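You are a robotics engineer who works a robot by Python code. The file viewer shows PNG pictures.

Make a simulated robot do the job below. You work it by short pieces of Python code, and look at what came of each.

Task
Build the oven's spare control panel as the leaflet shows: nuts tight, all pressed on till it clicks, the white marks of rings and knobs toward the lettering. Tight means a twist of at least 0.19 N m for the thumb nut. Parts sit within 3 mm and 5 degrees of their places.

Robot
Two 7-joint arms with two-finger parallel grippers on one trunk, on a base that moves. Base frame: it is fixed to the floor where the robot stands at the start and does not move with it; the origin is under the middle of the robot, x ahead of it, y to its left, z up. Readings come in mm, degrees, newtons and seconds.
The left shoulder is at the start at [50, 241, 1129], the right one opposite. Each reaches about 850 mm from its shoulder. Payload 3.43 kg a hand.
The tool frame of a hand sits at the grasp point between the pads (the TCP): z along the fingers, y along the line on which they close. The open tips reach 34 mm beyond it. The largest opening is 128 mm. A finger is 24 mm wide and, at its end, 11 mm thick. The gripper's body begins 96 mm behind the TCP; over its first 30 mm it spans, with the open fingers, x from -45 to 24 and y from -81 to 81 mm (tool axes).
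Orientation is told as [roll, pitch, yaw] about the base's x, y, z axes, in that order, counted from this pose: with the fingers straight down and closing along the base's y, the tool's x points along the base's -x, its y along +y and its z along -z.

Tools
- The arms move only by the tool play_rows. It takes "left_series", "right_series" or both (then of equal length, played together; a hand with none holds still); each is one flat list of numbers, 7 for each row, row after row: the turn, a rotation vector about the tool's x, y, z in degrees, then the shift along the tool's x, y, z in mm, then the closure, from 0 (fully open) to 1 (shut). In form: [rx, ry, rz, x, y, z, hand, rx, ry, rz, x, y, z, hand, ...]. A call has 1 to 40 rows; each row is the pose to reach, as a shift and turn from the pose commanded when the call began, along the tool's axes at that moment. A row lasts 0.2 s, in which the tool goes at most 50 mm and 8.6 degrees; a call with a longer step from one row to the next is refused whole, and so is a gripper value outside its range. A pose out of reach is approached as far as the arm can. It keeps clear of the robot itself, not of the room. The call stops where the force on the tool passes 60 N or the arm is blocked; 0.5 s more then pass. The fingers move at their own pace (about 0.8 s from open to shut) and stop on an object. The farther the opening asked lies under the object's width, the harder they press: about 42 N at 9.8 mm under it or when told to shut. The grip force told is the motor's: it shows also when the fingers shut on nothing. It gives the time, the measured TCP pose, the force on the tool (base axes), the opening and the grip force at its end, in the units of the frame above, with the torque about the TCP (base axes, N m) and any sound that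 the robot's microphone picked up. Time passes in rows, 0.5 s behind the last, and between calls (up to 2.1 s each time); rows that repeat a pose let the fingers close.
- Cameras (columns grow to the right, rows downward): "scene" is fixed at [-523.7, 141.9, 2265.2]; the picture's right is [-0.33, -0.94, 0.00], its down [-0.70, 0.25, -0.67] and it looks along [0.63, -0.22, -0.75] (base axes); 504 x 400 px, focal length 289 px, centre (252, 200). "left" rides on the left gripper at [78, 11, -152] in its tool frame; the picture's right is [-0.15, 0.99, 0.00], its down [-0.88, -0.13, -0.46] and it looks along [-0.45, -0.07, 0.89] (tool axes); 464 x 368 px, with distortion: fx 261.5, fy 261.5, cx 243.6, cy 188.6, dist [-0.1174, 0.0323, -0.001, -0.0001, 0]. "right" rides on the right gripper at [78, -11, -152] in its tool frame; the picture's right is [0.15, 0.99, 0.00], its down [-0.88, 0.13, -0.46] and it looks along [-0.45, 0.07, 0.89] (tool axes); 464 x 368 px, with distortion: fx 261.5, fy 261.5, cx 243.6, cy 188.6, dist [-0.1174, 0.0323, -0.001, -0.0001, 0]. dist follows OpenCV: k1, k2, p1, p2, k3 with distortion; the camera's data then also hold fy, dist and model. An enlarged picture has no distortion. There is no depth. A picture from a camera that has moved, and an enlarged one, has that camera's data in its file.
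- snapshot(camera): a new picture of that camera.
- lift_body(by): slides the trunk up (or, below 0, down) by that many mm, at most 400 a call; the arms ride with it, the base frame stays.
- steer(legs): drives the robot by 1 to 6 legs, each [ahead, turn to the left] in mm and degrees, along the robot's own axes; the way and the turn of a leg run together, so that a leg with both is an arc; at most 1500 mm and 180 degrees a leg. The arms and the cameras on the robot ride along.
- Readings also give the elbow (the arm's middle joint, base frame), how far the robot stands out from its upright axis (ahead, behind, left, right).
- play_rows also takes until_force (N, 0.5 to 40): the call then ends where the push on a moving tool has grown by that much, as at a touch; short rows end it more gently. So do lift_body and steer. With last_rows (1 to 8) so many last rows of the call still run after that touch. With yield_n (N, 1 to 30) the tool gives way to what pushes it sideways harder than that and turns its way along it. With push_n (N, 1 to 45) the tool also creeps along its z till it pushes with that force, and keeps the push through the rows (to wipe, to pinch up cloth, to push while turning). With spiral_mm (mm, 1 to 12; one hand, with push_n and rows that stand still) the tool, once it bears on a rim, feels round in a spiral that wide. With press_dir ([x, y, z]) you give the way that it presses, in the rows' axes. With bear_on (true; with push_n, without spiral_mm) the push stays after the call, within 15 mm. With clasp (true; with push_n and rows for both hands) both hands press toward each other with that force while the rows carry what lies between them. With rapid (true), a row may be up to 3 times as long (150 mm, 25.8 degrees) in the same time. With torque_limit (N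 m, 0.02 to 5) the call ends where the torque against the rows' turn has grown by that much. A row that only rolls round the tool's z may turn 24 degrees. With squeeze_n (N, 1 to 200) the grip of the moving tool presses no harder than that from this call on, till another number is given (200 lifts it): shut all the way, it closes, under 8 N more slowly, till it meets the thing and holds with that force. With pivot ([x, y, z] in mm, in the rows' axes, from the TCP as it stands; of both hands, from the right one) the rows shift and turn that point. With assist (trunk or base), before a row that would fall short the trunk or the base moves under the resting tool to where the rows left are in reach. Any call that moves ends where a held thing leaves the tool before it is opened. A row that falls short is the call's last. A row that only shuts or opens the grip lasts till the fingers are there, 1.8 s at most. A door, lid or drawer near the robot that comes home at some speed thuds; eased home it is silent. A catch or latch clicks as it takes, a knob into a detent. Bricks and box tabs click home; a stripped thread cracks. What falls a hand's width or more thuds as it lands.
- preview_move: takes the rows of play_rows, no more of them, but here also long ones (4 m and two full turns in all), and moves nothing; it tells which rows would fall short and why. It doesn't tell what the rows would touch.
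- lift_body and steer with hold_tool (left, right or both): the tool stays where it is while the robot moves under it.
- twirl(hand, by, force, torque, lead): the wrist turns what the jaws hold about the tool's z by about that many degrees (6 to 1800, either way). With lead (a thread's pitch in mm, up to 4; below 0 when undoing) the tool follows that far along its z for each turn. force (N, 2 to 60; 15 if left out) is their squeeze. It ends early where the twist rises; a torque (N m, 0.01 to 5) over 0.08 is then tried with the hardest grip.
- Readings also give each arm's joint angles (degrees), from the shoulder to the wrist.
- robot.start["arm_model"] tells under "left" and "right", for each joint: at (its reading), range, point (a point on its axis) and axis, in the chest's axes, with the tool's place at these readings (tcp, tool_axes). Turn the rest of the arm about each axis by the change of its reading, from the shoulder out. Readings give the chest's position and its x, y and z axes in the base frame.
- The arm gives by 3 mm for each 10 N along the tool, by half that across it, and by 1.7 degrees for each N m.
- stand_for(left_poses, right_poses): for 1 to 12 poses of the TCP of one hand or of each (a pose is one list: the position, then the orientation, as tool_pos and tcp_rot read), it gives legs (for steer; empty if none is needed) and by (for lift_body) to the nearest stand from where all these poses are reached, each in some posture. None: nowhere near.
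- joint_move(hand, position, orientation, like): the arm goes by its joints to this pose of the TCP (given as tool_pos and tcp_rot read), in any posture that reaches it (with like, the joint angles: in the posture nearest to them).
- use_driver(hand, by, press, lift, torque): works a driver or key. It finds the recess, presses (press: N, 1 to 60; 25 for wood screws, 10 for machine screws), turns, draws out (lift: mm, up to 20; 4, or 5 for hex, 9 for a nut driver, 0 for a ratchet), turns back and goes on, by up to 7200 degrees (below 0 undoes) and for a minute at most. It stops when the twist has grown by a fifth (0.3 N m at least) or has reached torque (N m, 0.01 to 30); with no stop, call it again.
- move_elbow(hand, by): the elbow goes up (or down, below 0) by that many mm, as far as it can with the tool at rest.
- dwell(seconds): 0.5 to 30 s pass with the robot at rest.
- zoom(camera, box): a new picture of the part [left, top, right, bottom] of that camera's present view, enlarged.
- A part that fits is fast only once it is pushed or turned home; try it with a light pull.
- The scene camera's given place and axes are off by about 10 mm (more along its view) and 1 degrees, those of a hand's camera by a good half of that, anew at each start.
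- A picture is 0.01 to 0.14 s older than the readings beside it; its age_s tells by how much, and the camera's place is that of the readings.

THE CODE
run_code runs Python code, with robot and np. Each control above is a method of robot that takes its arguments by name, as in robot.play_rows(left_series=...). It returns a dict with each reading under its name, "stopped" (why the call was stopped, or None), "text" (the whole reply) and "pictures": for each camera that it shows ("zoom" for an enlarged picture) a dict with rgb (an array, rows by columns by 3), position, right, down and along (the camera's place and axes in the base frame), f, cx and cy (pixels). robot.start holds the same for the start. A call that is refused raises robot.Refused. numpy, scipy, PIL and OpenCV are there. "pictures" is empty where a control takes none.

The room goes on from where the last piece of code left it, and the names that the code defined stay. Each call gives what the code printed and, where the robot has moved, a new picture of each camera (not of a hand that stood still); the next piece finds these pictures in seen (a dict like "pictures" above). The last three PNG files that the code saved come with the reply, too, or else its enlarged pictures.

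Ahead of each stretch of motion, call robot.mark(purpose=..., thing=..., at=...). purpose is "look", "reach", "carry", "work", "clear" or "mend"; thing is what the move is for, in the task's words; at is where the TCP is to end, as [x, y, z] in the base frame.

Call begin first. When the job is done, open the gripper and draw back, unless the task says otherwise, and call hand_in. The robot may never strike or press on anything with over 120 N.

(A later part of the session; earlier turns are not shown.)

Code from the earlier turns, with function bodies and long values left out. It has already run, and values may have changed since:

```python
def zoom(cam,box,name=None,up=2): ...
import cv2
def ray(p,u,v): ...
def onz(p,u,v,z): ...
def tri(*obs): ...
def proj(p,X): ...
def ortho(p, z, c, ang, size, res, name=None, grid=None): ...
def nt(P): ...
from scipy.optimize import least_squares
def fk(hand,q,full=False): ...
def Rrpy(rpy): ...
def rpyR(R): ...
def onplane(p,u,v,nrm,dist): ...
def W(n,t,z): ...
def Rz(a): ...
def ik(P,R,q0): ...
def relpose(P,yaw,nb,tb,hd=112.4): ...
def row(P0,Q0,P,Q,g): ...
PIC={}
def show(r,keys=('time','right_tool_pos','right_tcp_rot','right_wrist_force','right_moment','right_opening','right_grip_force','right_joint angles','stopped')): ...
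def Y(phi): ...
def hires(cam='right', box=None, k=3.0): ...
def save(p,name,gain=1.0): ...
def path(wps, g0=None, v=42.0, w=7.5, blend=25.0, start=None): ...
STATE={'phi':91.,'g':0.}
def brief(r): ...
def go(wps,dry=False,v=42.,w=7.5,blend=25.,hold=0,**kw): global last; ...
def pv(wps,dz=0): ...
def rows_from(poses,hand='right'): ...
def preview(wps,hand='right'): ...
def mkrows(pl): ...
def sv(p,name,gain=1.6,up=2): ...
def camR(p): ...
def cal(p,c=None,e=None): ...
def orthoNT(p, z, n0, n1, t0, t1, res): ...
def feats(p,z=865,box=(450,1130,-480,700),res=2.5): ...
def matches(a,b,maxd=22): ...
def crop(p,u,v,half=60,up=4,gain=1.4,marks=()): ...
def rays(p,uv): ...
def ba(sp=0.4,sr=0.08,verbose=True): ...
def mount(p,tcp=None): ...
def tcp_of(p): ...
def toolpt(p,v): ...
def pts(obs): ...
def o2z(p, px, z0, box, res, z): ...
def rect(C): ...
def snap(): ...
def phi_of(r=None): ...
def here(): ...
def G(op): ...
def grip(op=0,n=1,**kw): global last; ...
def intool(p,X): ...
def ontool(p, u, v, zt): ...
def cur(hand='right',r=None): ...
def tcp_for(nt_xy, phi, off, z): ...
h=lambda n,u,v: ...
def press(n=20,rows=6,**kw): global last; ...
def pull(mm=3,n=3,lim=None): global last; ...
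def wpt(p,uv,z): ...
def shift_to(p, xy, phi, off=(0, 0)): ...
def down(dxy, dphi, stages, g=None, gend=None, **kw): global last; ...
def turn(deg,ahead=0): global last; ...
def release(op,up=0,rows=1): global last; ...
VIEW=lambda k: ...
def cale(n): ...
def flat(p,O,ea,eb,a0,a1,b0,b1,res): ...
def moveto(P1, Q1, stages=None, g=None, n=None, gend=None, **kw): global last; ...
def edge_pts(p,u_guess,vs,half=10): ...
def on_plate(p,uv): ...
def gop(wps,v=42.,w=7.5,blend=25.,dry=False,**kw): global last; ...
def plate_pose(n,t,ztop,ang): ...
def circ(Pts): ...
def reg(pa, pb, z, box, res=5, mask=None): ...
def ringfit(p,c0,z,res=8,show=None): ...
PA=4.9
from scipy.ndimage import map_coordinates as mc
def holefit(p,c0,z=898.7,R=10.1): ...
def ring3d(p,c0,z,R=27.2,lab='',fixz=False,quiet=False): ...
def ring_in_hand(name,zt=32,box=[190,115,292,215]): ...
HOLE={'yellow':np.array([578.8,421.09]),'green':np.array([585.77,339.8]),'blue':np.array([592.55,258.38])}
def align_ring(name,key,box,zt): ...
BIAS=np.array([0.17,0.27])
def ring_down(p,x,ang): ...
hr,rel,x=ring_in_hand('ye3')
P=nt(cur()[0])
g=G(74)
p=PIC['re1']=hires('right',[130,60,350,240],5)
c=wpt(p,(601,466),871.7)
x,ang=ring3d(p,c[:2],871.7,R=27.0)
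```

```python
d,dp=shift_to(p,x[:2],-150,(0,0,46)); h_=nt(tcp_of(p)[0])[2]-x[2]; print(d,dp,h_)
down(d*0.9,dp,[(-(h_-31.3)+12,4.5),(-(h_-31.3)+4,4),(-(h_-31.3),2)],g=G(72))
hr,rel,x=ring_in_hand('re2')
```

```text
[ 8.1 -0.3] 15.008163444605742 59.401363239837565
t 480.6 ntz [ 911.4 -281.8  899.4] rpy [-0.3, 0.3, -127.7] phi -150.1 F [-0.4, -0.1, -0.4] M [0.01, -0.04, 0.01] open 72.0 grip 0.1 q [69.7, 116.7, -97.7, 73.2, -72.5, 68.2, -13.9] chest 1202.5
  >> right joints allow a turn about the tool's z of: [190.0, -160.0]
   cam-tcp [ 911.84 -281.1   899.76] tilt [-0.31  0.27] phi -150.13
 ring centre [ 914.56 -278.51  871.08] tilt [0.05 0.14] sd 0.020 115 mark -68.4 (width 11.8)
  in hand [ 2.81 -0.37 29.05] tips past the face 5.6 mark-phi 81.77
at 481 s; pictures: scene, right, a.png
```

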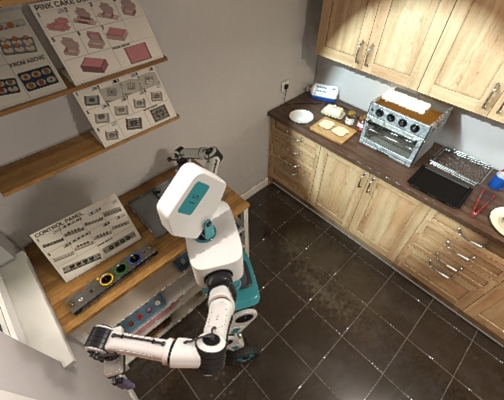

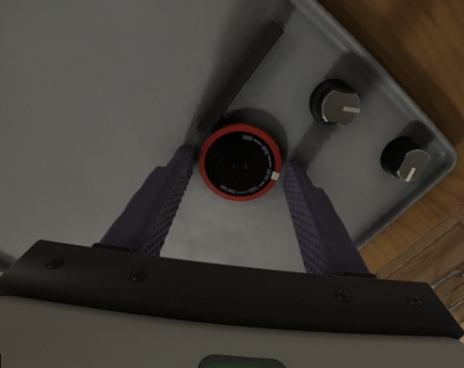

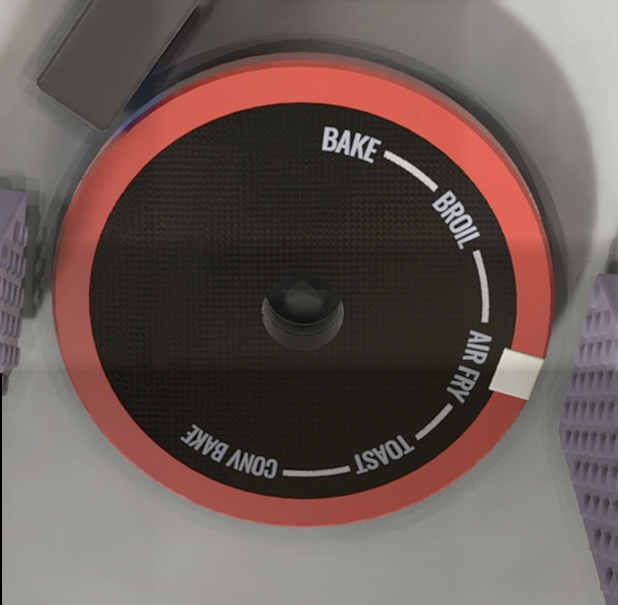

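```python
import inspect
print(here(), STATE)
```

```text
   cam-tcp [ 911.84 -281.1   899.76] tilt [-0.31  0.27] phi -150.13
[ 911.8 -281.1  899.8] {'phi': np.float64(-149.99183655539426), 'g': 0.4375}
at 481 s; pictures: none, as the robot has not moved
```

```python
P,Q=cur()
d=nt(Q@np.array([2.0,-0.3,0]))[:2]; print(d)
robot.mark(purpose='reach',thing='red ring',at=list(map(float,P+W(d[0],d[1],1.6))))
down(d,0,[(1.6,0.8)],gend=G(50))
hr,rel,x=ring_in_hand('re3')
```

```text
[1.6 1.3]
t 481.9 ntz [ 913.3 -279.1  902.1] rpy [-0.3, 0.3, -127.7] phi -150.1 F [-1.1, -0.2, -0.2] M [0.02, 0.0, 0.0] open 62.1 grip 42.1 q [69.6, 116.3, -97.2, 72.7, -72.4, 68.6, -13.9] chest 1202.5
  >> right_mean force: [0.01, -0.29, -0.06]
  >> right joints allow a turn about the tool's z of: [190.0, -160.0]
   cam-tcp [ 913.59 -278.72  902.19] tilt [-0.29  0.22] phi -150.09
 ring centre [ 913.92 -278.09  871.65] tilt [-0.43 -0.07] sd 0.019 115 mark -68.5 (width 11.6)
  in hand [ 0.06 -0.1  30.62] tips past the face 4.1 mark-phi 81.58
at 482 s; pictures: scene, right, a.png
```

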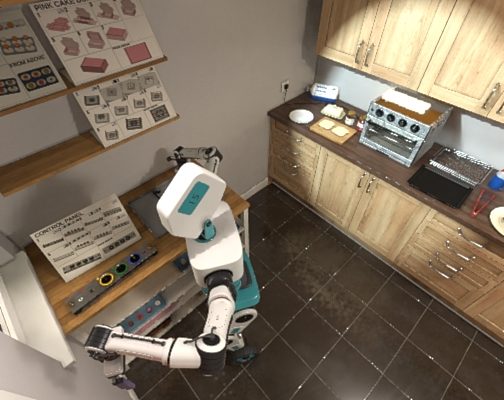

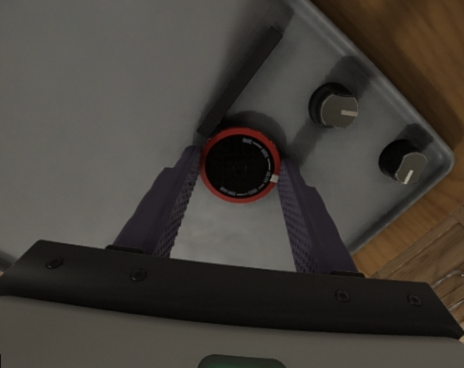

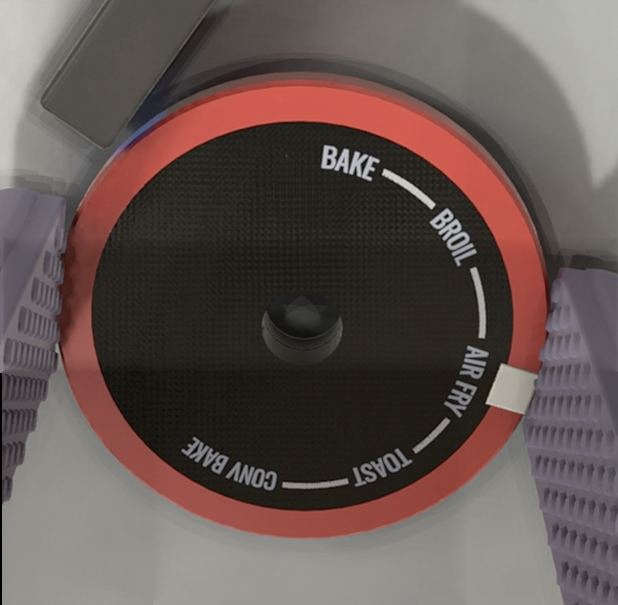

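```python
phiR=PA-rel; print(phiR)
robot.mark(purpose='carry',thing='red ring',at=list(map(float,W(572.7,503.5,935))))
P,Q=cur(); c=nt(P)
r=go([(W(c[0],c[1],960),-150,G(50)),(W(690,20,990),phiR-27,G(50))])
if r is not None:
    turn(27)
    here()
```

```text
-76.68465003679714
t 484.9 ntz [687.5  20.6 987.9] rpy [0.2, -0.4, -81.2] phi -103.6 F [0.2, -0.8, -0.7] M [0.04, -0.02, -0.01] open 62.1 grip 42.3 q [64.7, 100.8, -63.5, 131.1, -85.5, 88.6, 18.5] chest 1206.6
  >> right joints allow a turn about the tool's z of: [150.0, -190.0]
t 486.9 ntz [607.1 229.1 988.5] rpy [0.0, -0.1, -55.5] phi -77.9 F [0.0, -1.6, 0.3] M [0.01, -0.02, -0.01] open 62.1 grip 42.7 q [64.7, 101.0, -63.6, 131.0, -85.3, 88.1, 18.2] chest 1206.6
   heading 89.4 base [ 192.7  -50.  1206.6] shoulder [ 434.2   -2.5 1206.6]
   cam-tcp [606.98 228.73 988.67] tilt [ 0.01 -0.1 ] phi -77.88
at 487 s; pictures: scene, right, left
```

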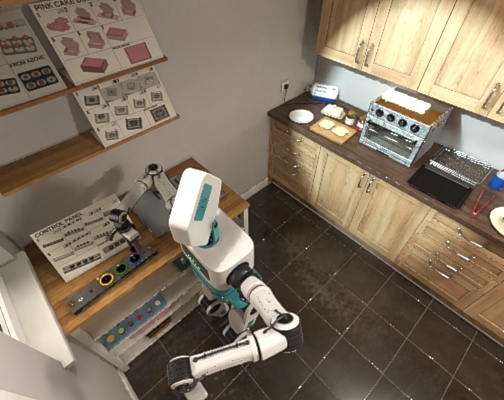

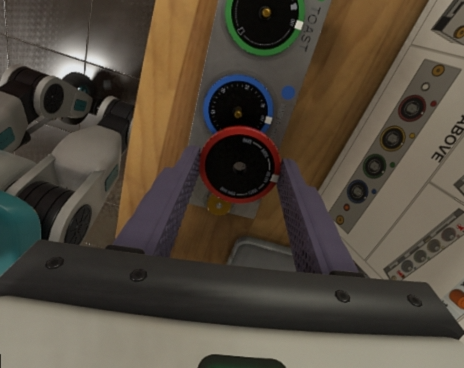

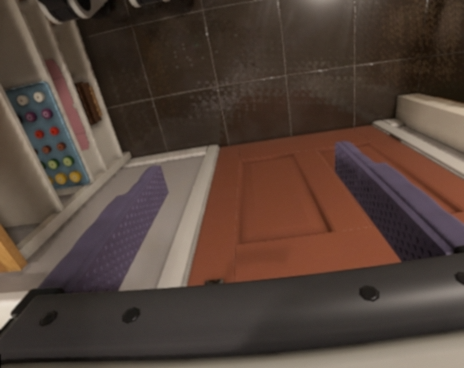

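```python
r=go([(tcp_for(HOLE['red'],phiR,hr,959),phiR,G(50))])
if r is not None:
    here()
    p=PIC['re4']=hires('right',[150,10,340,225],5); save(p,'b',1.6)
    P,Q=tcp_of(p); c0=nt(P+Q@hr); x,ang=ring3d(p,c0[:2],c0[2],R=27.0)
    A,_=orthoNT(cal(PIC['ye4']),898.7,530,640,450,620,4); B,_=orthoNT(cal(p),898.7,530,640,450,620,4)
    save(np.vstack([A,B]),'a',1.6)
    for box in [(596,626,518,545),(592,622,470,540)]:
        print(box,reg(PIC['ye4'],p,898.7,box))
```

```text
t 489.1 ntz [572.5 505.8 956.8] rpy [-0.2, 0.2, -54.4] phi -76.8 F [-0.5, 0.8, -0.6] M [-0.01, 0.04, -0.03] open 62.1 grip 41.8 q [75.3, 46.5, -66.3, 68.6, -104.1, 98.0, 5.2] chest 1204.8
  >> right joints allow a turn about the tool's z of: [170.0, -170.0]
   cam-tcp [572.56 506.39 956.74] tilt [-0.12  0.18] phi -76.84
 ring centre [572.42 507.09 925.94] tilt [ 0.09 -0.72] sd 0.020 116 mark 4.9 (width 12.0)
(596, 626, 518, 545) (array([-0.6,  1.5], dtype=float32), 0.598008394241333)
(592, 622, 470, 540) (array([-0.7,  1.6], dtype=float32), 0.09544002264738083)
at 489 s; pictures: scene, right, b.png, a.png
```

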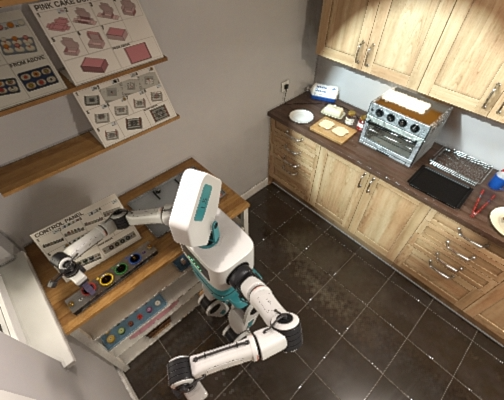

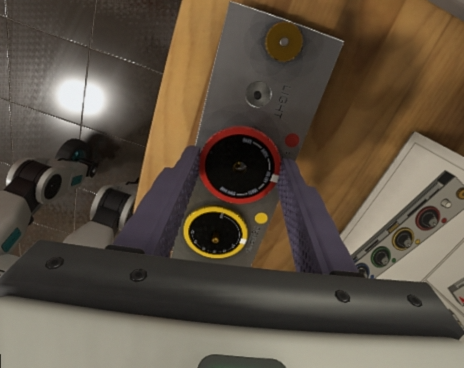

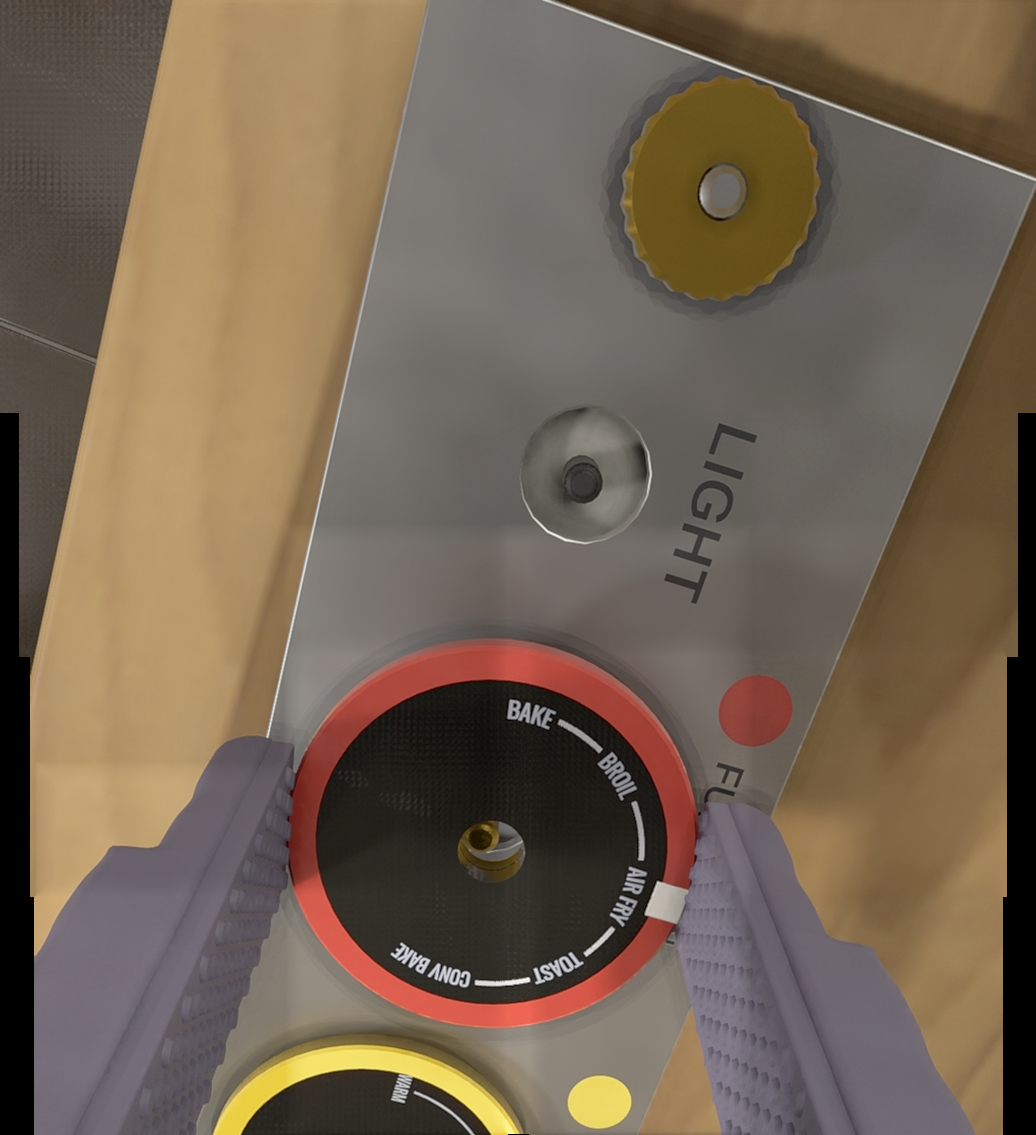

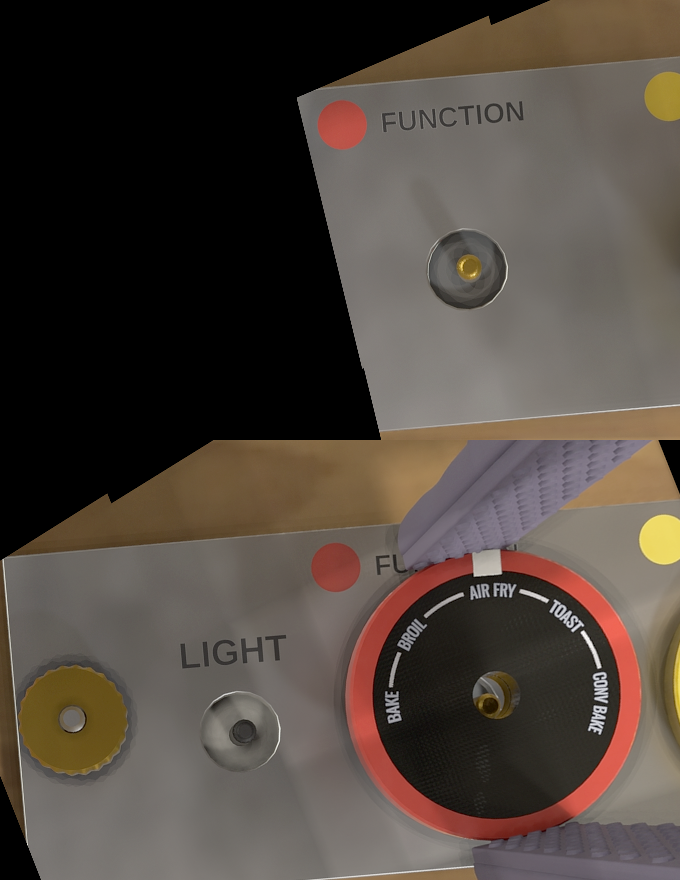

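```python
REFP=PIC['ye4']
s,q=reg(REFP,p,898.7,(596,626,518,545))
boss=x[:2]+8*np.radians([-x[4],x[3]]); off=HOLE['red']+s-boss-BIAS; print(off)
down(off,PA-ang,[(-2,1),(-17.8,3)],until_force=3)
off,dphi,x=align_ring('re5','red',(596,626,520,545),hr[2])
```

```text
[-0.6 -2.3]
t 491.0 ntz [571.3 501.2 940.5] rpy [-0.2, 0.2, -54.4] phi -76.8 F [-0.5, 0.6, 0.3] M [-0.01, 0.01, -0.03] open 62.1 grip 42.4 q [73.3, 47.2, -66.5, 70.0, -104.3, 96.2, 5.9] chest 1204.8
  >> right joints allow a turn about the tool's z of: [170.0, -170.0]
   cam-tcp [571.01 501.52 940.4 ] tilt [-0.17  0.12] phi -76.84
 ring centre [570.54 501.8  909.48] tilt [-0.16 -0.68] sd 0.019 116 mark 4.9 (width 12.0)
  reg [-1.46  2.52] q 0.49 boss bottom z 901.5 needed shift [0.44 4.02] turn 0.00
at 491 s; pictures: scene, right, b.png
```

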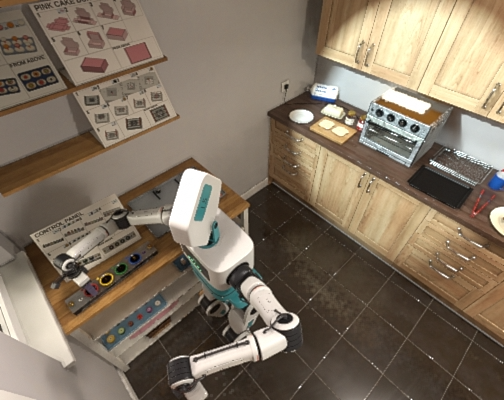

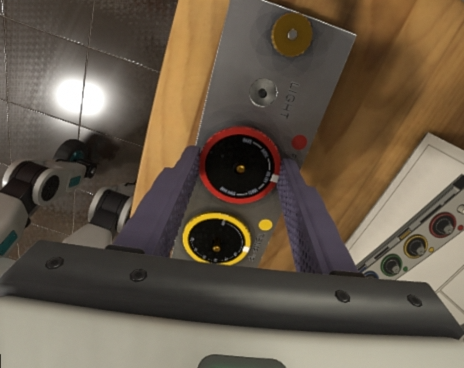

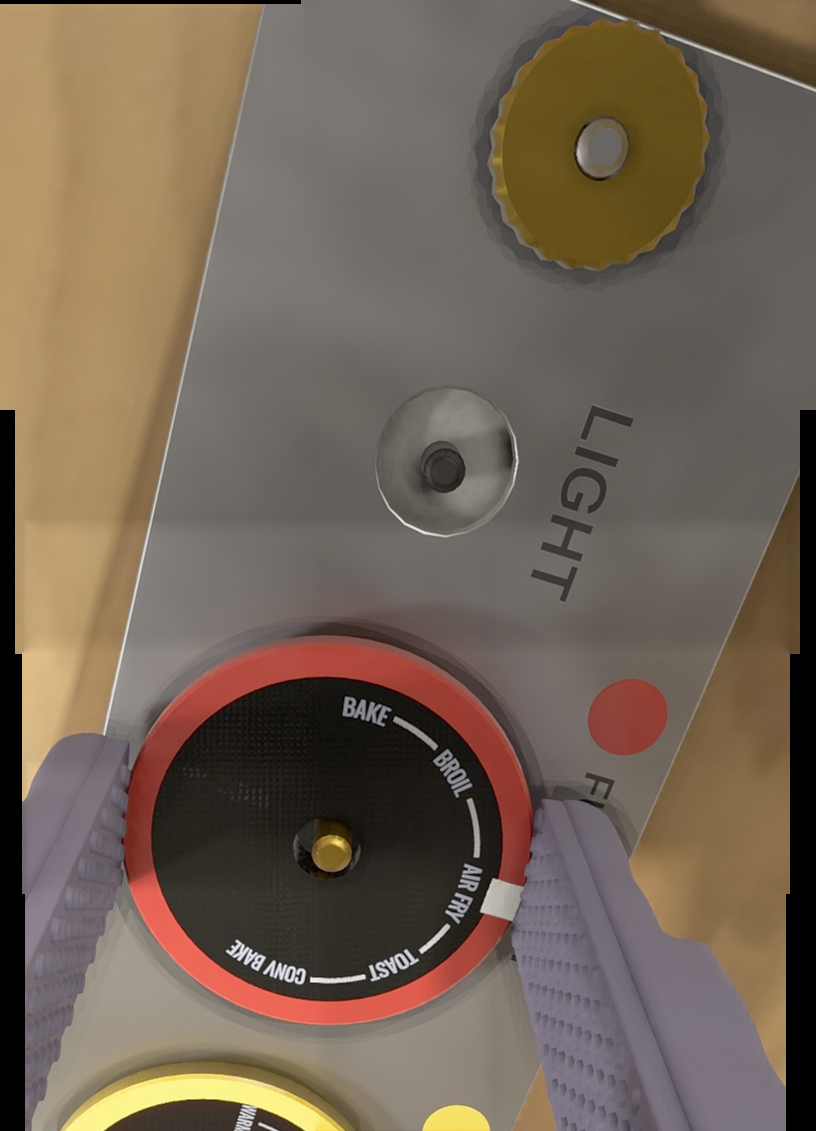

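```python
def dotfit(p,c0,z,R,chan,sign=-1,half=2.5,quiet=False,lab=''):
    # circle fit on the plane z; chan(rgb)->scalar; sign=-1: falls outward
    q=cal(p); S=cv2.GaussianBlur(chan(p['rgb'].astype(np.float32)),(0,0),1.0); c=np.array(c0,float)
    for h in (half,1.0,0.6):
        E=[];Gs=[]; rr=np.arange(R-h,R+h,0.03)
        for a in np.radians(np.arange(0,360,5)):
            X=np.array([W(c[0]+r*np.cos(a),c[1]+r*np.sin(a),z) for r in rr[[0,-1]]]); X=X[0]+np.outer((rr-rr[0])/(rr[-1]-rr[0]),X[1]-X[0])
            g=sign*np.gradient(mc(S,proj(q,X)[:,::-1].T,order=1)); i=np.argmax(g)
            if 0<i<len(rr)-1: E.append(c+rr[i]*np.array([np.cos(a),np.sin(a)])); Gs.append(g[i])
        E=np.array(E);Gs=np.array(Gs);E=E[Gs>0.4*np.median(Gs)]
        s=least_squares(lambda y:np.linalg.norm(E-y[:2],axis=1)-y[2],np.r_[c,R],loss='cauchy',f_scale=0.1); c=s.x[:2]; R=s.x[2]
    if not quiet:
        with np.printoptions(precision=2): print(lab,'centre',c,'R %.2f sd %.3f n %d'%(R,np.median(np.abs(s.fun)),len(E)))
    return c,R
red=lambda I:I[...,0]-I[...,1]
for n in ['ye4','re4','re5']: dotfit(PIC[n],(608.5,535),898.7,6,red,lab=n)
p=PIC['re5']
for z in (914.5,):
    print(wpt(p,(331,853),z))
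A,_=orthoNT(cal(p),914.5,560,584,492,516,25); B,_=orthoNT(cal(p),909.48,560,584,492,516,25); save(np.hstack([A,B]),'a',1.8)
```

```text
ye4 centre [608.78 534.45] R 6.15 sd 0.003 n 72
re4 centre [608.13 536.05] R 6.15 sd 0.005 n 72
re5 centre [607.41 535.24] R 6.14 sd 0.002 n 72
[570.8 503.5 914.5]
at 491 s; pictures: a.png
```

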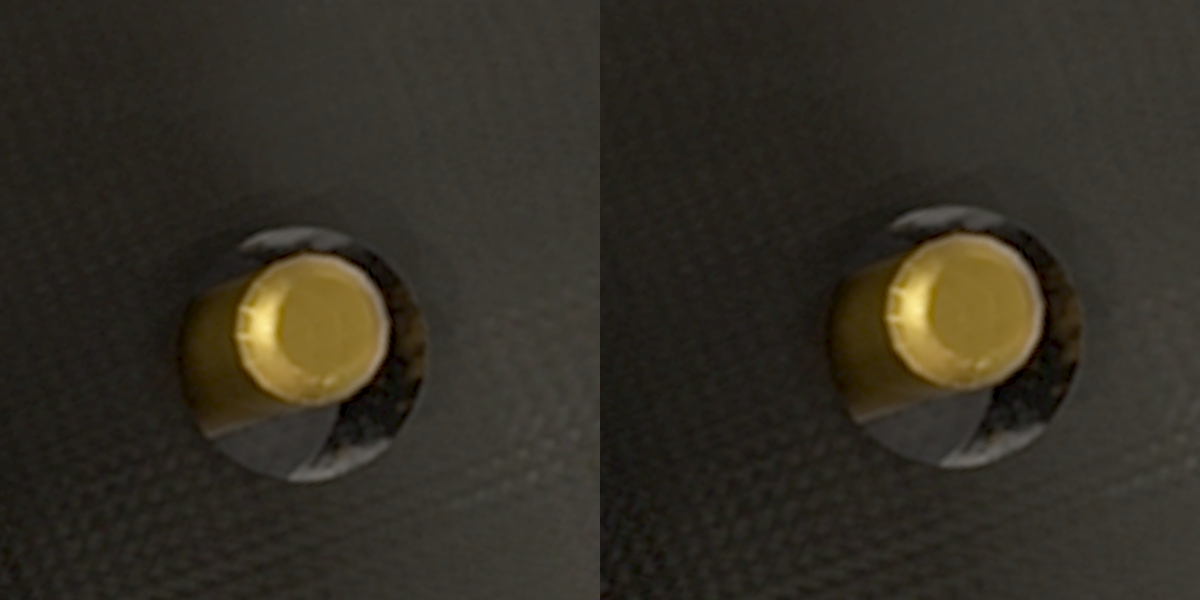

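```python
DOT={'red':np.array([608.78,534.45])}
def align_red(name):
    p=PIC[name]=hires('right',[180,100,330,225],5); save(p,'b',1.6)
    P,Q=tcp_of(p); c0=nt(P+Q@hr); x,ang=ring3d(p,c0[:2],c0[2],R=27.0)
    c,R=dotfit(p,(607.8,535.3),898.7,6.1,red); s=c-DOT['red']; boss=x[:2]+8*np.radians([-x[4],x[3]]); off=HOLE['red']+s-boss-BIAS
    with np.printoptions(precision=2): print('boss bottom z %.1f'%(x[2]-8),'needed',off,'turn %.2f'%(PA-ang))
    return off,PA-ang,x
down((0.3,2.2),0,[(-1.6,0.55)],until_force=4)
off,dphi,x=align_red('re6')
```

```text
t 491.9 ntz [572.1 504.5 940.1] rpy [-0.2, 0.2, -54.4] phi -76.8 F [0.0, -0.5, -0.7] M [-0.02, -0.01, 0.04] open 62.1 grip 42.0 q [73.4, 46.7, -66.6, 69.1, -104.4, 96.0, 5.5] chest 1204.8
  >> right joints allow a turn about the tool's z of: [170.0, -170.0]
   cam-tcp [571.86 504.06 939.52] tilt [-0.15  0.23] phi -76.82
 ring centre [571.43 503.76 908.14] tilt [ 0.11 -0.64] sd 0.020 116 mark 4.9 (width 12.0)
 centre [608.1 534.7] R 6.12 sd 0.004 n 72
boss bottom z 900.1 needed [ 0.34 -0.25] turn 0.00
at 492 s; pictures: scene, b.png
```

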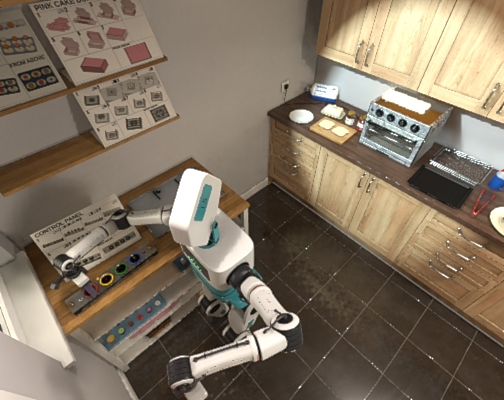

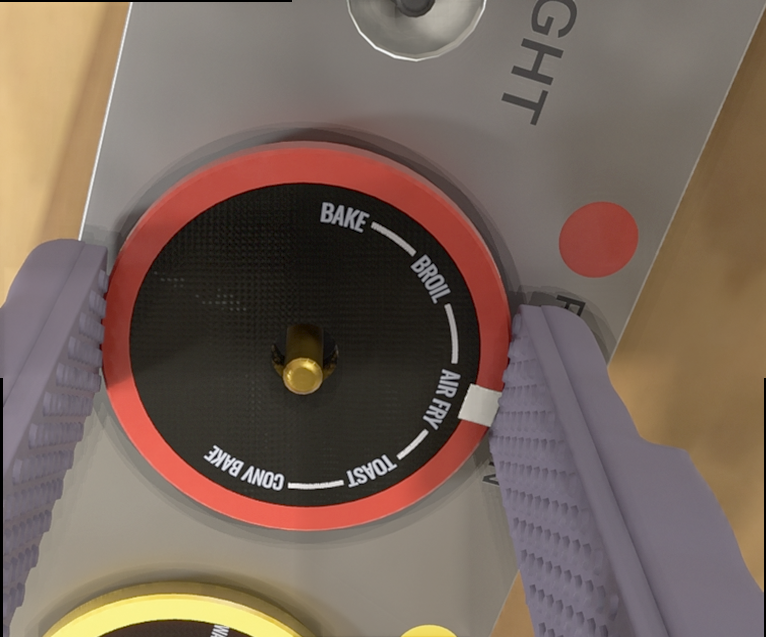

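```python
P,Q=cur()
robot.mark(purpose='work',thing='red ring',at=list(map(float,P+[0,0,-4.6])))
down(off*0.7,0,[(-0.8,0.4),(-13,1.2)],until_force=13)
off,dphi,x=align_red('re7')
```

```text
t 495.3 ntz [571.7 504.4 934.1] rpy [-0.6, 0.2, -54.3] phi -76.7 F [1.5, 0.0, 3.5] M [-0.12, 0.21, 0.06] open 61.9 grip 42.0 q [72.8, 46.8, -66.6, 68.7, -104.2, 95.3, 5.0] chest 1204.6
  >> right joints allow a turn about the tool's z of: [170.0, -170.0]
  >> heard: snap
  >> stopped in row 13 (right hand): the force on the tool changed by as much as was asked; the commanded pose now lies on the row's line, as far along as the tool got
   cam-tcp [572.45 503.37 933.35] tilt [-0.51  0.22] phi -76.77
 ring centre [572.79 502.43 901.85] tilt [-0.03 -0.25] sd 0.020 116 mark 4.9 (width 12.0)
 centre [608.76 533.88] R 6.11 sd 0.027 n 72
boss bottom z 893.9 needed [-0.3   0.29] turn 0.00
at 495 s; pictures: scene, right, b.png
```

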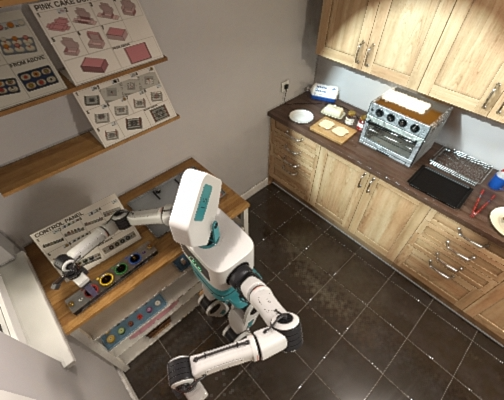

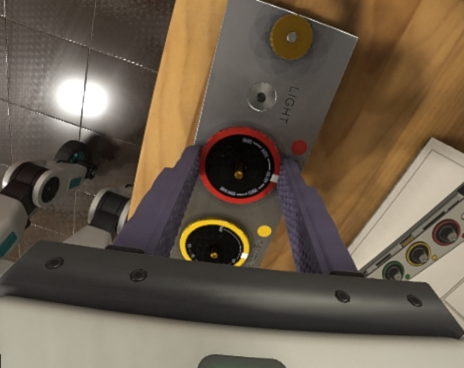

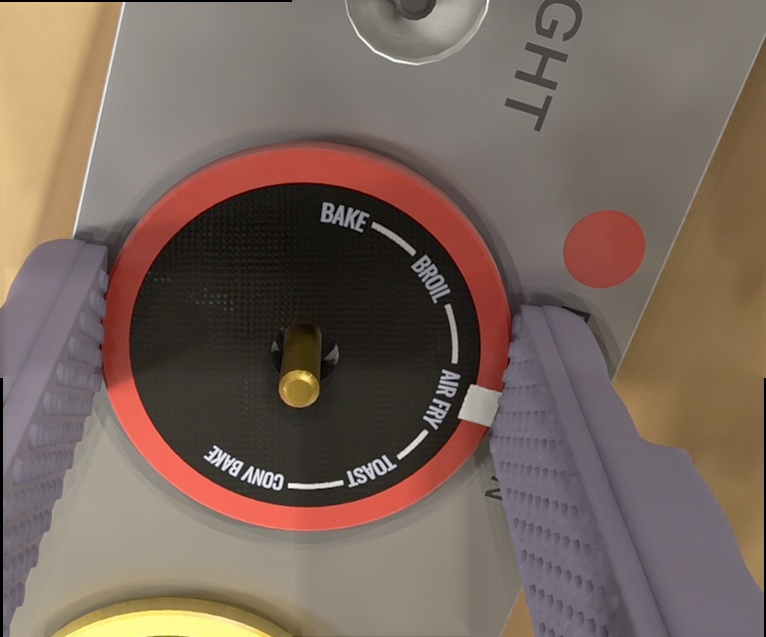

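```python
P,Q=cur(); c=nt(P)
robot.mark(purpose='clear',thing='red ring',at=list(map(float,P+[0,0,1])))
release(74,up=1.0)
P,Q=cur(); c=nt(P)
tg=c[:2]+82*np.array([np.sin(np.radians(PA)),-np.cos(np.radians(PA))])
robot.mark(purpose='mend',thing='yellow ring',at=list(map(float,W(tg[0],tg[1],934.5))))
r=go([(W(c[0],c[1],952),phiR,G(74)),(W(tg[0],tg[1],952),phiR,G(74)),(W(tg[0],tg[1],944),phiR,G(74))],blend=8,v=30)
here()
p=PIC['ye8']=hires('right',[180,10,330,225],5); save(p,'b',1.6)
x,ang=ring3d(p,(579,421.5),903.9,R=27.0); print(intool(p,W(*x[:3])))
x2,ang2=ring3d(p,(572.4,503.5),903.6,R=27.0)
```

```text
t 496.3 ntz [572.7 502.2 933.5] rpy [-0.3, -0.1, -54.3] phi -76.7 F [0.4, 0.8, -0.2] M [-0.01, -0.03, 0.01] open 73.7 grip 0.1 q [72.8, 46.8, -66.7, 69.0, -104.4, 95.6, 5.3] chest 1204.7
  >> right joints allow a turn about the tool's z of: [170.0, -170.0]
t 497.8 ntz [580.6 422.3 944. ] rpy [0.3, 0.2, -54.4] phi -76.8 F [-0.3, 0.2, -0.4] M [0.0, 0.04, 0.04] open 73.7 grip 0.1 q [67.6, 62.1, -64.4, 93.3, -100.2, 95.9, 14.4] chest 1204.8
  >> right joints allow a turn about the tool's z of: [160.0, -180.0]
   cam-tcp [580.52 422.6  944.04] tilt [0.28 0.24] phi -76.84
 ring centre [578.84 422.16 904.05] tilt [-0.06  0.04] sd 0.021 115 mark 4.8 (width 12.2)
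[-0.6 -1.9 40. ]
 ring centre [571.89 504.4  902.85] tilt [0.19 0.25] sd 0.019 116 mark 4.6 (width 11.8)
at 498 s; pictures: scene, right, b.png
```

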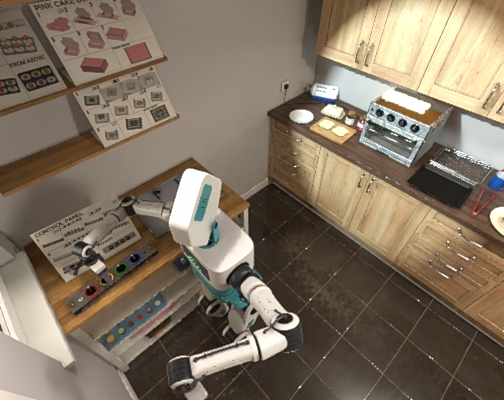

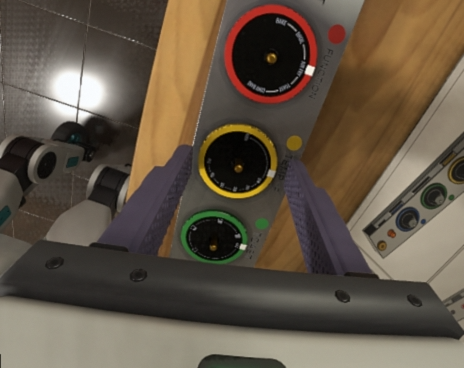

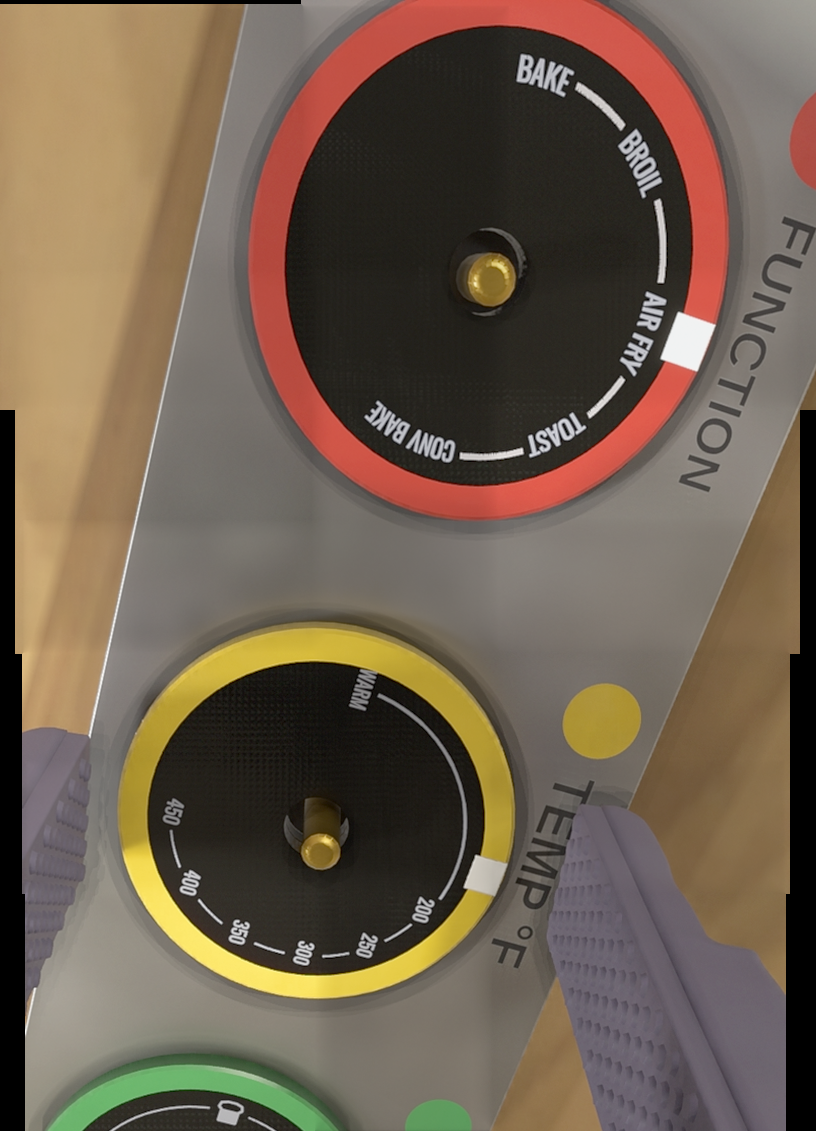

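```python
ydot=lambda I:I[...,1]-I[...,2]
cY,R=dotfit(p,(615.2,452.5),898.7,6.1,ydot)
YREL=x[:2]-cY; print('ring from its dot',YREL,' red hole from its dot',HOLE['red']-DOT['red'])
down((-1.2,0),0,[(-6,3),(-9.2,1.6)],until_force=5)
hr,rel,x=ring_in_hand('ye9',zt=30.8)
```

```text
centre [615.16 453.53] R 6.15 sd 0.028 n 72
ring from its dot [-36.3 -31.4]  red hole from its dot [-36.1 -30.9]
t 498.9 ntz [576.4 421.5 933.8] rpy [0.2, 0.2, -54.4] phi -76.8 F [1.1, -0.5, 0.9] M [-0.01, 0.0, 0.0] open 73.7 grip 0.1 q [66.7, 61.8, -64.8, 93.4, -100.7, 94.8, 14.8] chest 1204.8
  >> right joints allow a turn about the tool's z of: [160.0, -180.0]
   cam-tcp [576.86 421.44 934.24] tilt [0.21 0.2 ] phi -76.84
 ring centre [578.63 421.21 904.11] tilt [-0.17  0.06] sd 0.019 116 mark 4.7 (width 12.0)
  in hand [-0.6   1.1  30.57] tips past the face 4.1 mark-phi 81.59
at 499 s; pictures: scene, right, a.png
```

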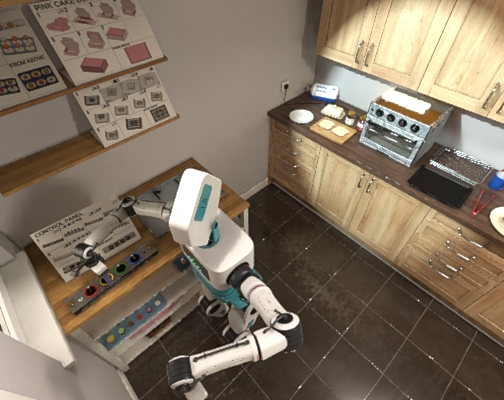

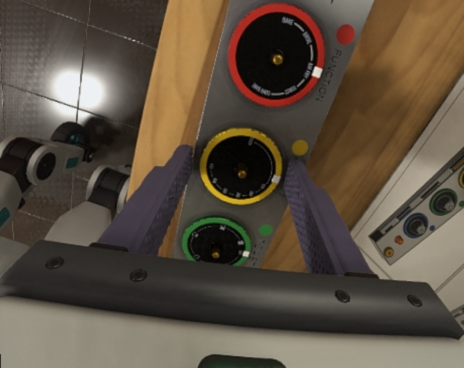

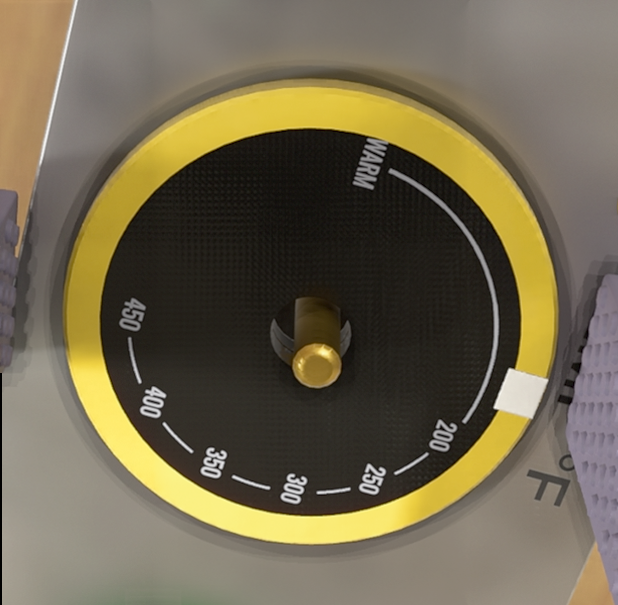

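```python
P,Q=cur(); d=nt(Q@np.array([0,0.9,0]))[:2]
down(d,0,[(0.3,0.15)],gend=G(50))
hr,rel,x=ring_in_hand('ye10',zt=30.8)
def align_dot(name,chan,c0,relv):
    p=PIC[name]=hires('right',[180,100,330,225],5); save(p,'b',1.6)
    P,Q=tcp_of(p); cc=nt(P+Q@hr); x,ang=ring3d(p,cc[:2],cc[2],R=27.0)
    c,R=dotfit(p,c0,898.7,6.1,chan); boss=x[:2]+8*np.radians([-x[4],x[3]]); off=c+relv-boss
    with np.printoptions(precision=2): print('boss bottom z %.1f'%(x[2]-8),'needed',off,'turn %.2f'%(PA-ang))
    return off,PA-ang,x
P,Q=cur(); g=STATE['g']
pl=[(P+[0,0,z],Q,g) for z in (1,3,6,10,14,16,16,14,10,7,5,4.5)]
last=robot.play_rows(right_series=rows_from(pl)); brief(last); here()
off,dphi,x=align_dot('ye11',ydot,(615.2,453.0),np.array([-36.3,-31.3]))
```

```text
t 500.3 ntz [579.1 421.3 933.6] rpy [0.1, 0.2, -54.3] phi -76.7 F [-0.7, -0.8, 0.2] M [0.02, 0.02, -0.03] open 61.9 grip 42.3 q [66.6, 62.0, -64.8, 93.3, -100.7, 94.7, 14.6] chest 1204.8
  >> right_mean force: [-0.08, -0.13, 0.05]
  >> right joints allow a turn about the tool's z of: [160.0, -180.0]
   cam-tcp [578.7  420.62 934.38] tilt [0.17 0.17] phi -76.75
 ring centre [578.3  419.9  904.94] tilt [-0.33 -0.  ] sd 0.020 116 mark 4.8 (width 11.8)
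  in hand [-0.13 -0.09 30.22] tips past the face 4.5 mark-phi 81.59
t 502.8 ntz [580.1 422.5 939.2] rpy [0.1, 0.2, -54.3] phi -76.7 F [-0.1, 0.4, -0.5] M [0.02, 0.0, 0.0] open 61.9 grip 41.3 q [67.1, 61.9, -64.4, 93.0, -100.5, 95.4, 14.4] chest 1204.8
  >> right joints allow a turn about the tool's z of: [160.0, -180.0]
   cam-tcp [580.35 422.59 939.  ] tilt [0.17 0.23] phi -76.73
 ring centre [580.67 422.61 908.48] tilt [-0.1  -0.04] sd 0.021 115 mark 4.9 (width 12.0)
 centre [615.81 452.93] R 6.13 sd 0.002 n 72
boss bottom z 900.5 needed [-1.17 -0.97] turn 0.00
at 503 s; pictures: scene, right, a.png, b.png
```

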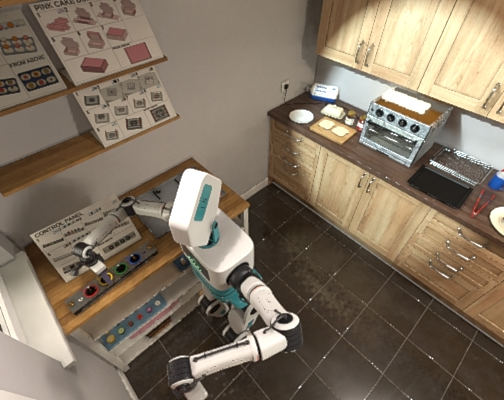

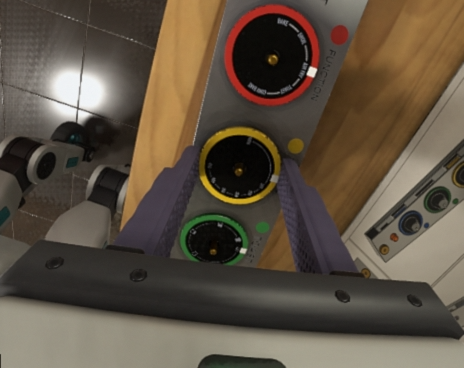

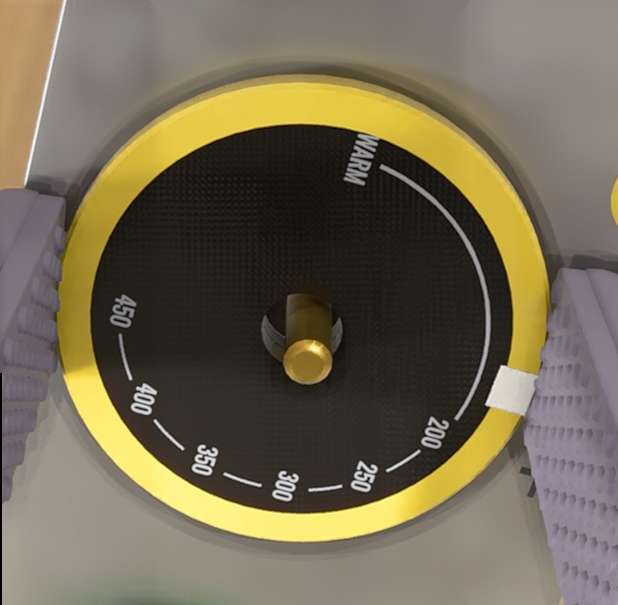

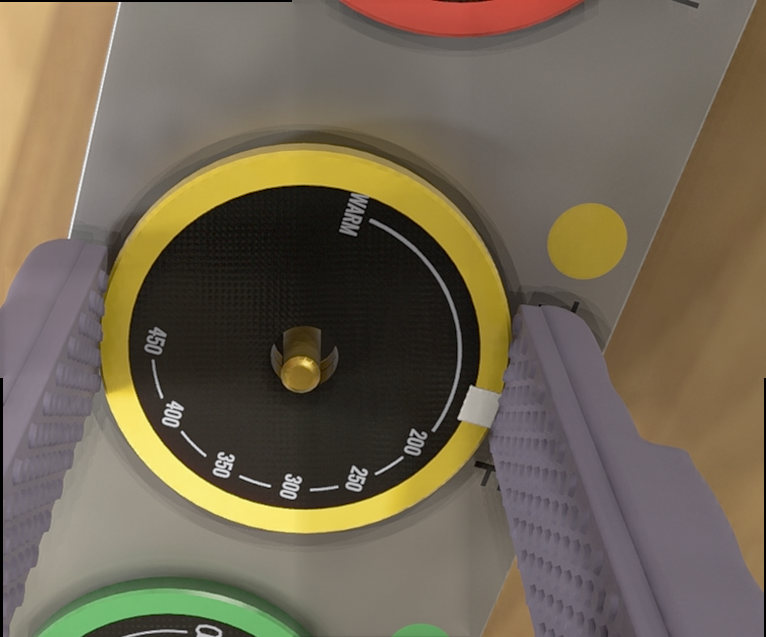

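```python
down(off*0.7,0,[(-1.0,0.35)],until_force=4)
off,dphi,x=align_dot('ye12',ydot,(615.2,453.0),np.array([-36.3,-31.3]))
```

```text
t 503.7 ntz [578.7 419.7 936.8] rpy [0.1, 0.2, -54.3] phi -76.7 F [-0.1, -0.2, -0.2] M [0.0, 0.0, 0.01] open 61.9 grip 41.8 q [66.7, 62.0, -64.5, 93.6, -100.6, 95.1, 14.9] chest 1204.8
  >> right joints allow a turn about the tool's z of: [160.0, -180.0]
   cam-tcp [577.93 419.46 936.54] tilt [0.17 0.2 ] phi -76.77
 ring centre [577.2  419.12 906.  ] tilt [-0.14 -0.  ] sd 0.021 115 mark 4.9 (width 12.0)
 centre [614.05 451.3 ] R 6.12 sd 0.006 n 72
boss bottom z 898.0 needed [0.55 0.9 ] turn 0.00
at 504 s; pictures: scene, b.png
```

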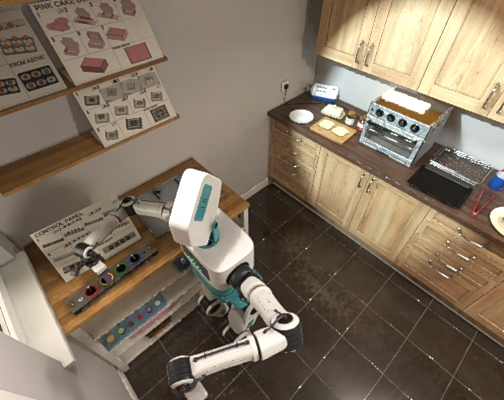

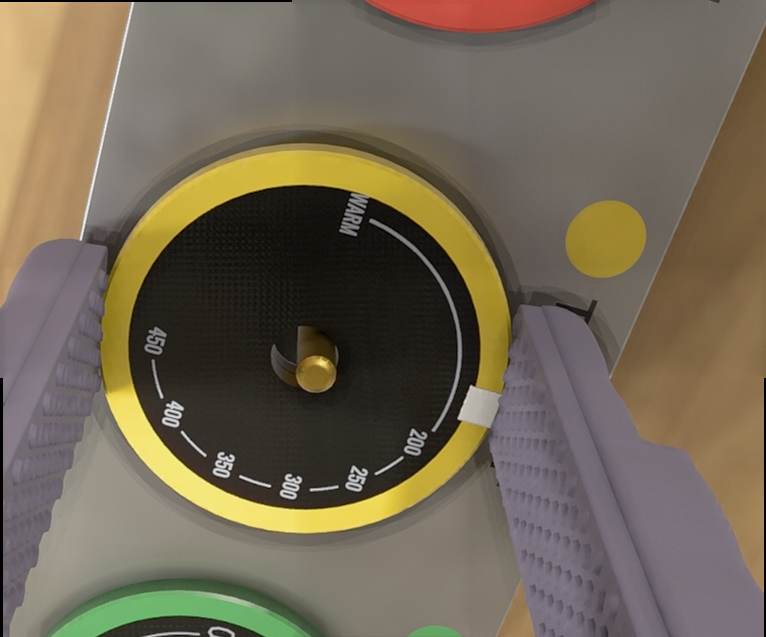

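```python
P,Q=cur()
robot.mark(purpose='work',thing='yellow ring',at=list(map(float,P+[0,0,-3.5])))
down((0.45,0.6),0,[(-0.3,0.1),(-12,1.2)],until_force=13)
off,dphi,x=align_dot('ye13',ydot,(615.2,453.0),np.array([-36.3,-31.3]))
```

```text
t 507.1 ntz [579.6 421.7 932.5] rpy [0.1, 0.2, -54.3] phi -76.7 F [0.7, 0.5, 3.6] M [-0.05, -0.04, 0.03] open 61.9 grip 42.0 q [66.3, 61.9, -64.5, 93.2, -100.8, 94.7, 14.5] chest 1204.7
  >> right joints allow a turn about the tool's z of: [160.0, -180.0]
  >> heard: snap
  >> stopped in row 13 (right hand): the force on the tool changed by as much as was asked; the commanded pose now lies on the row's line, as far along as the tool got
   cam-tcp [579.46 421.8  933.  ] tilt [0.2  0.19] phi -76.75
 ring centre [579.36 421.8  903.23] tilt [-0.16 -0.05] sd 0.021 115 mark 4.9 (width 12.0)
 centre [615.75 452.91] R 6.16 sd 0.002 n 72
boss bottom z 895.2 needed [ 0.09 -0.17] turn 0.00
at 507 s; pictures: scene, right, b.png
```

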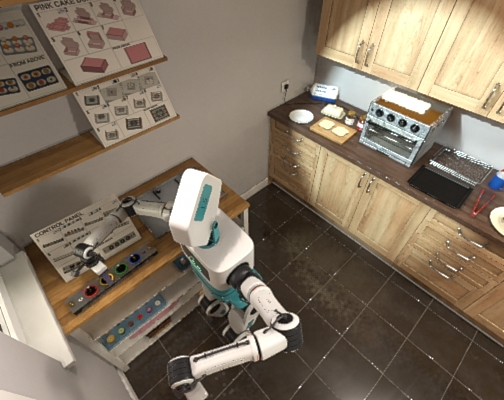

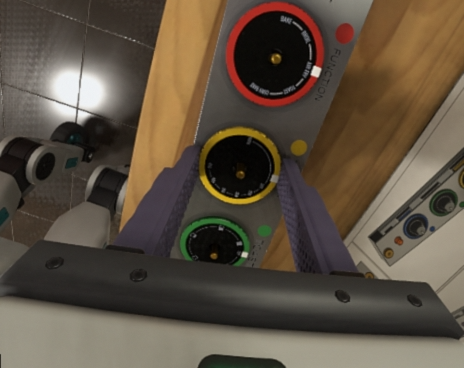

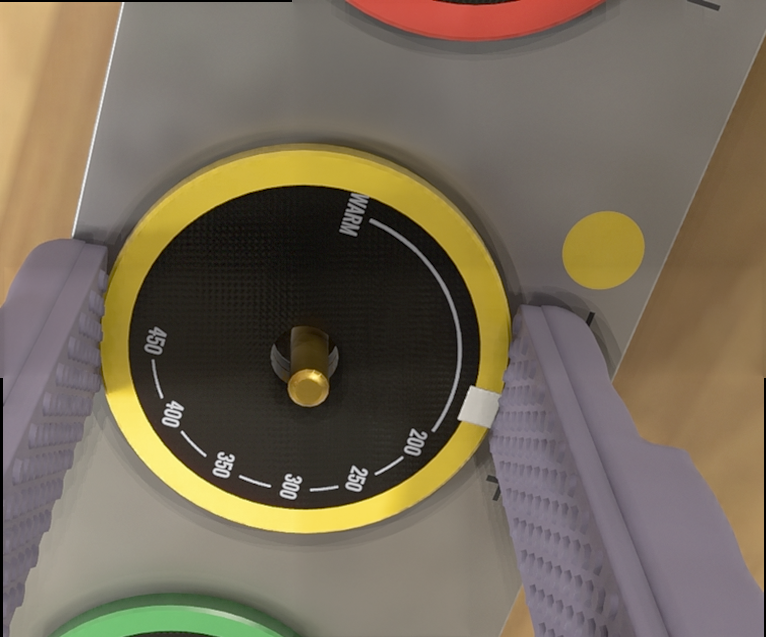

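```python
for n in ['re1','ye1','gr1','q1','t1h','r1h','m1','n0h']:
    p=PIC[n]; print(n,p['rgb'].shape,nt(p['position']),np.round(nt(np.array(p['along'])),2))
A,_=orthoNT(cal(PIC['re1']),883.5,860,1200,-460,-20,2.2); save(A,'a',1.7)
p=hires('scene',[30,130,230,330],5); save(p,'b',1.3); PIC['s_k']=p
```

```text
re1 (936, 1155, 3) [ 977.4 -249.2 1082.6] [-0.4 -0.2 -0.9]
ye1 (857, 985, 3) [ 791.  -165.1 1072. ] [-0.4  0.2 -0.9]
gr1 (857, 985, 3) [ 876.5 -217.4 1069.2] [-0.5 -0.1 -0.9]
q1 (857, 985, 3) [ 764.6   70.  1077.5] [-0.3 -0.4 -0.9]
t1h (1816, 1717, 3) [ 773.2   60.1 1200.2] [ 0.2 -0.4 -0.9]
r1h (1774, 1789, 3) [ 955.8   38.5 1128.6] [ 0.1 -0.5 -0.9]
m1 (732, 860, 3) [ 796.2  -53.9 1072.6] [-0.5 -0.1 -0.9]
n0h (1158, 612, 3) [ 661.5  132.3 1112.2] [ 0.2 -0.4 -0.9]
at 507 s; pictures: a.png, b.png
```

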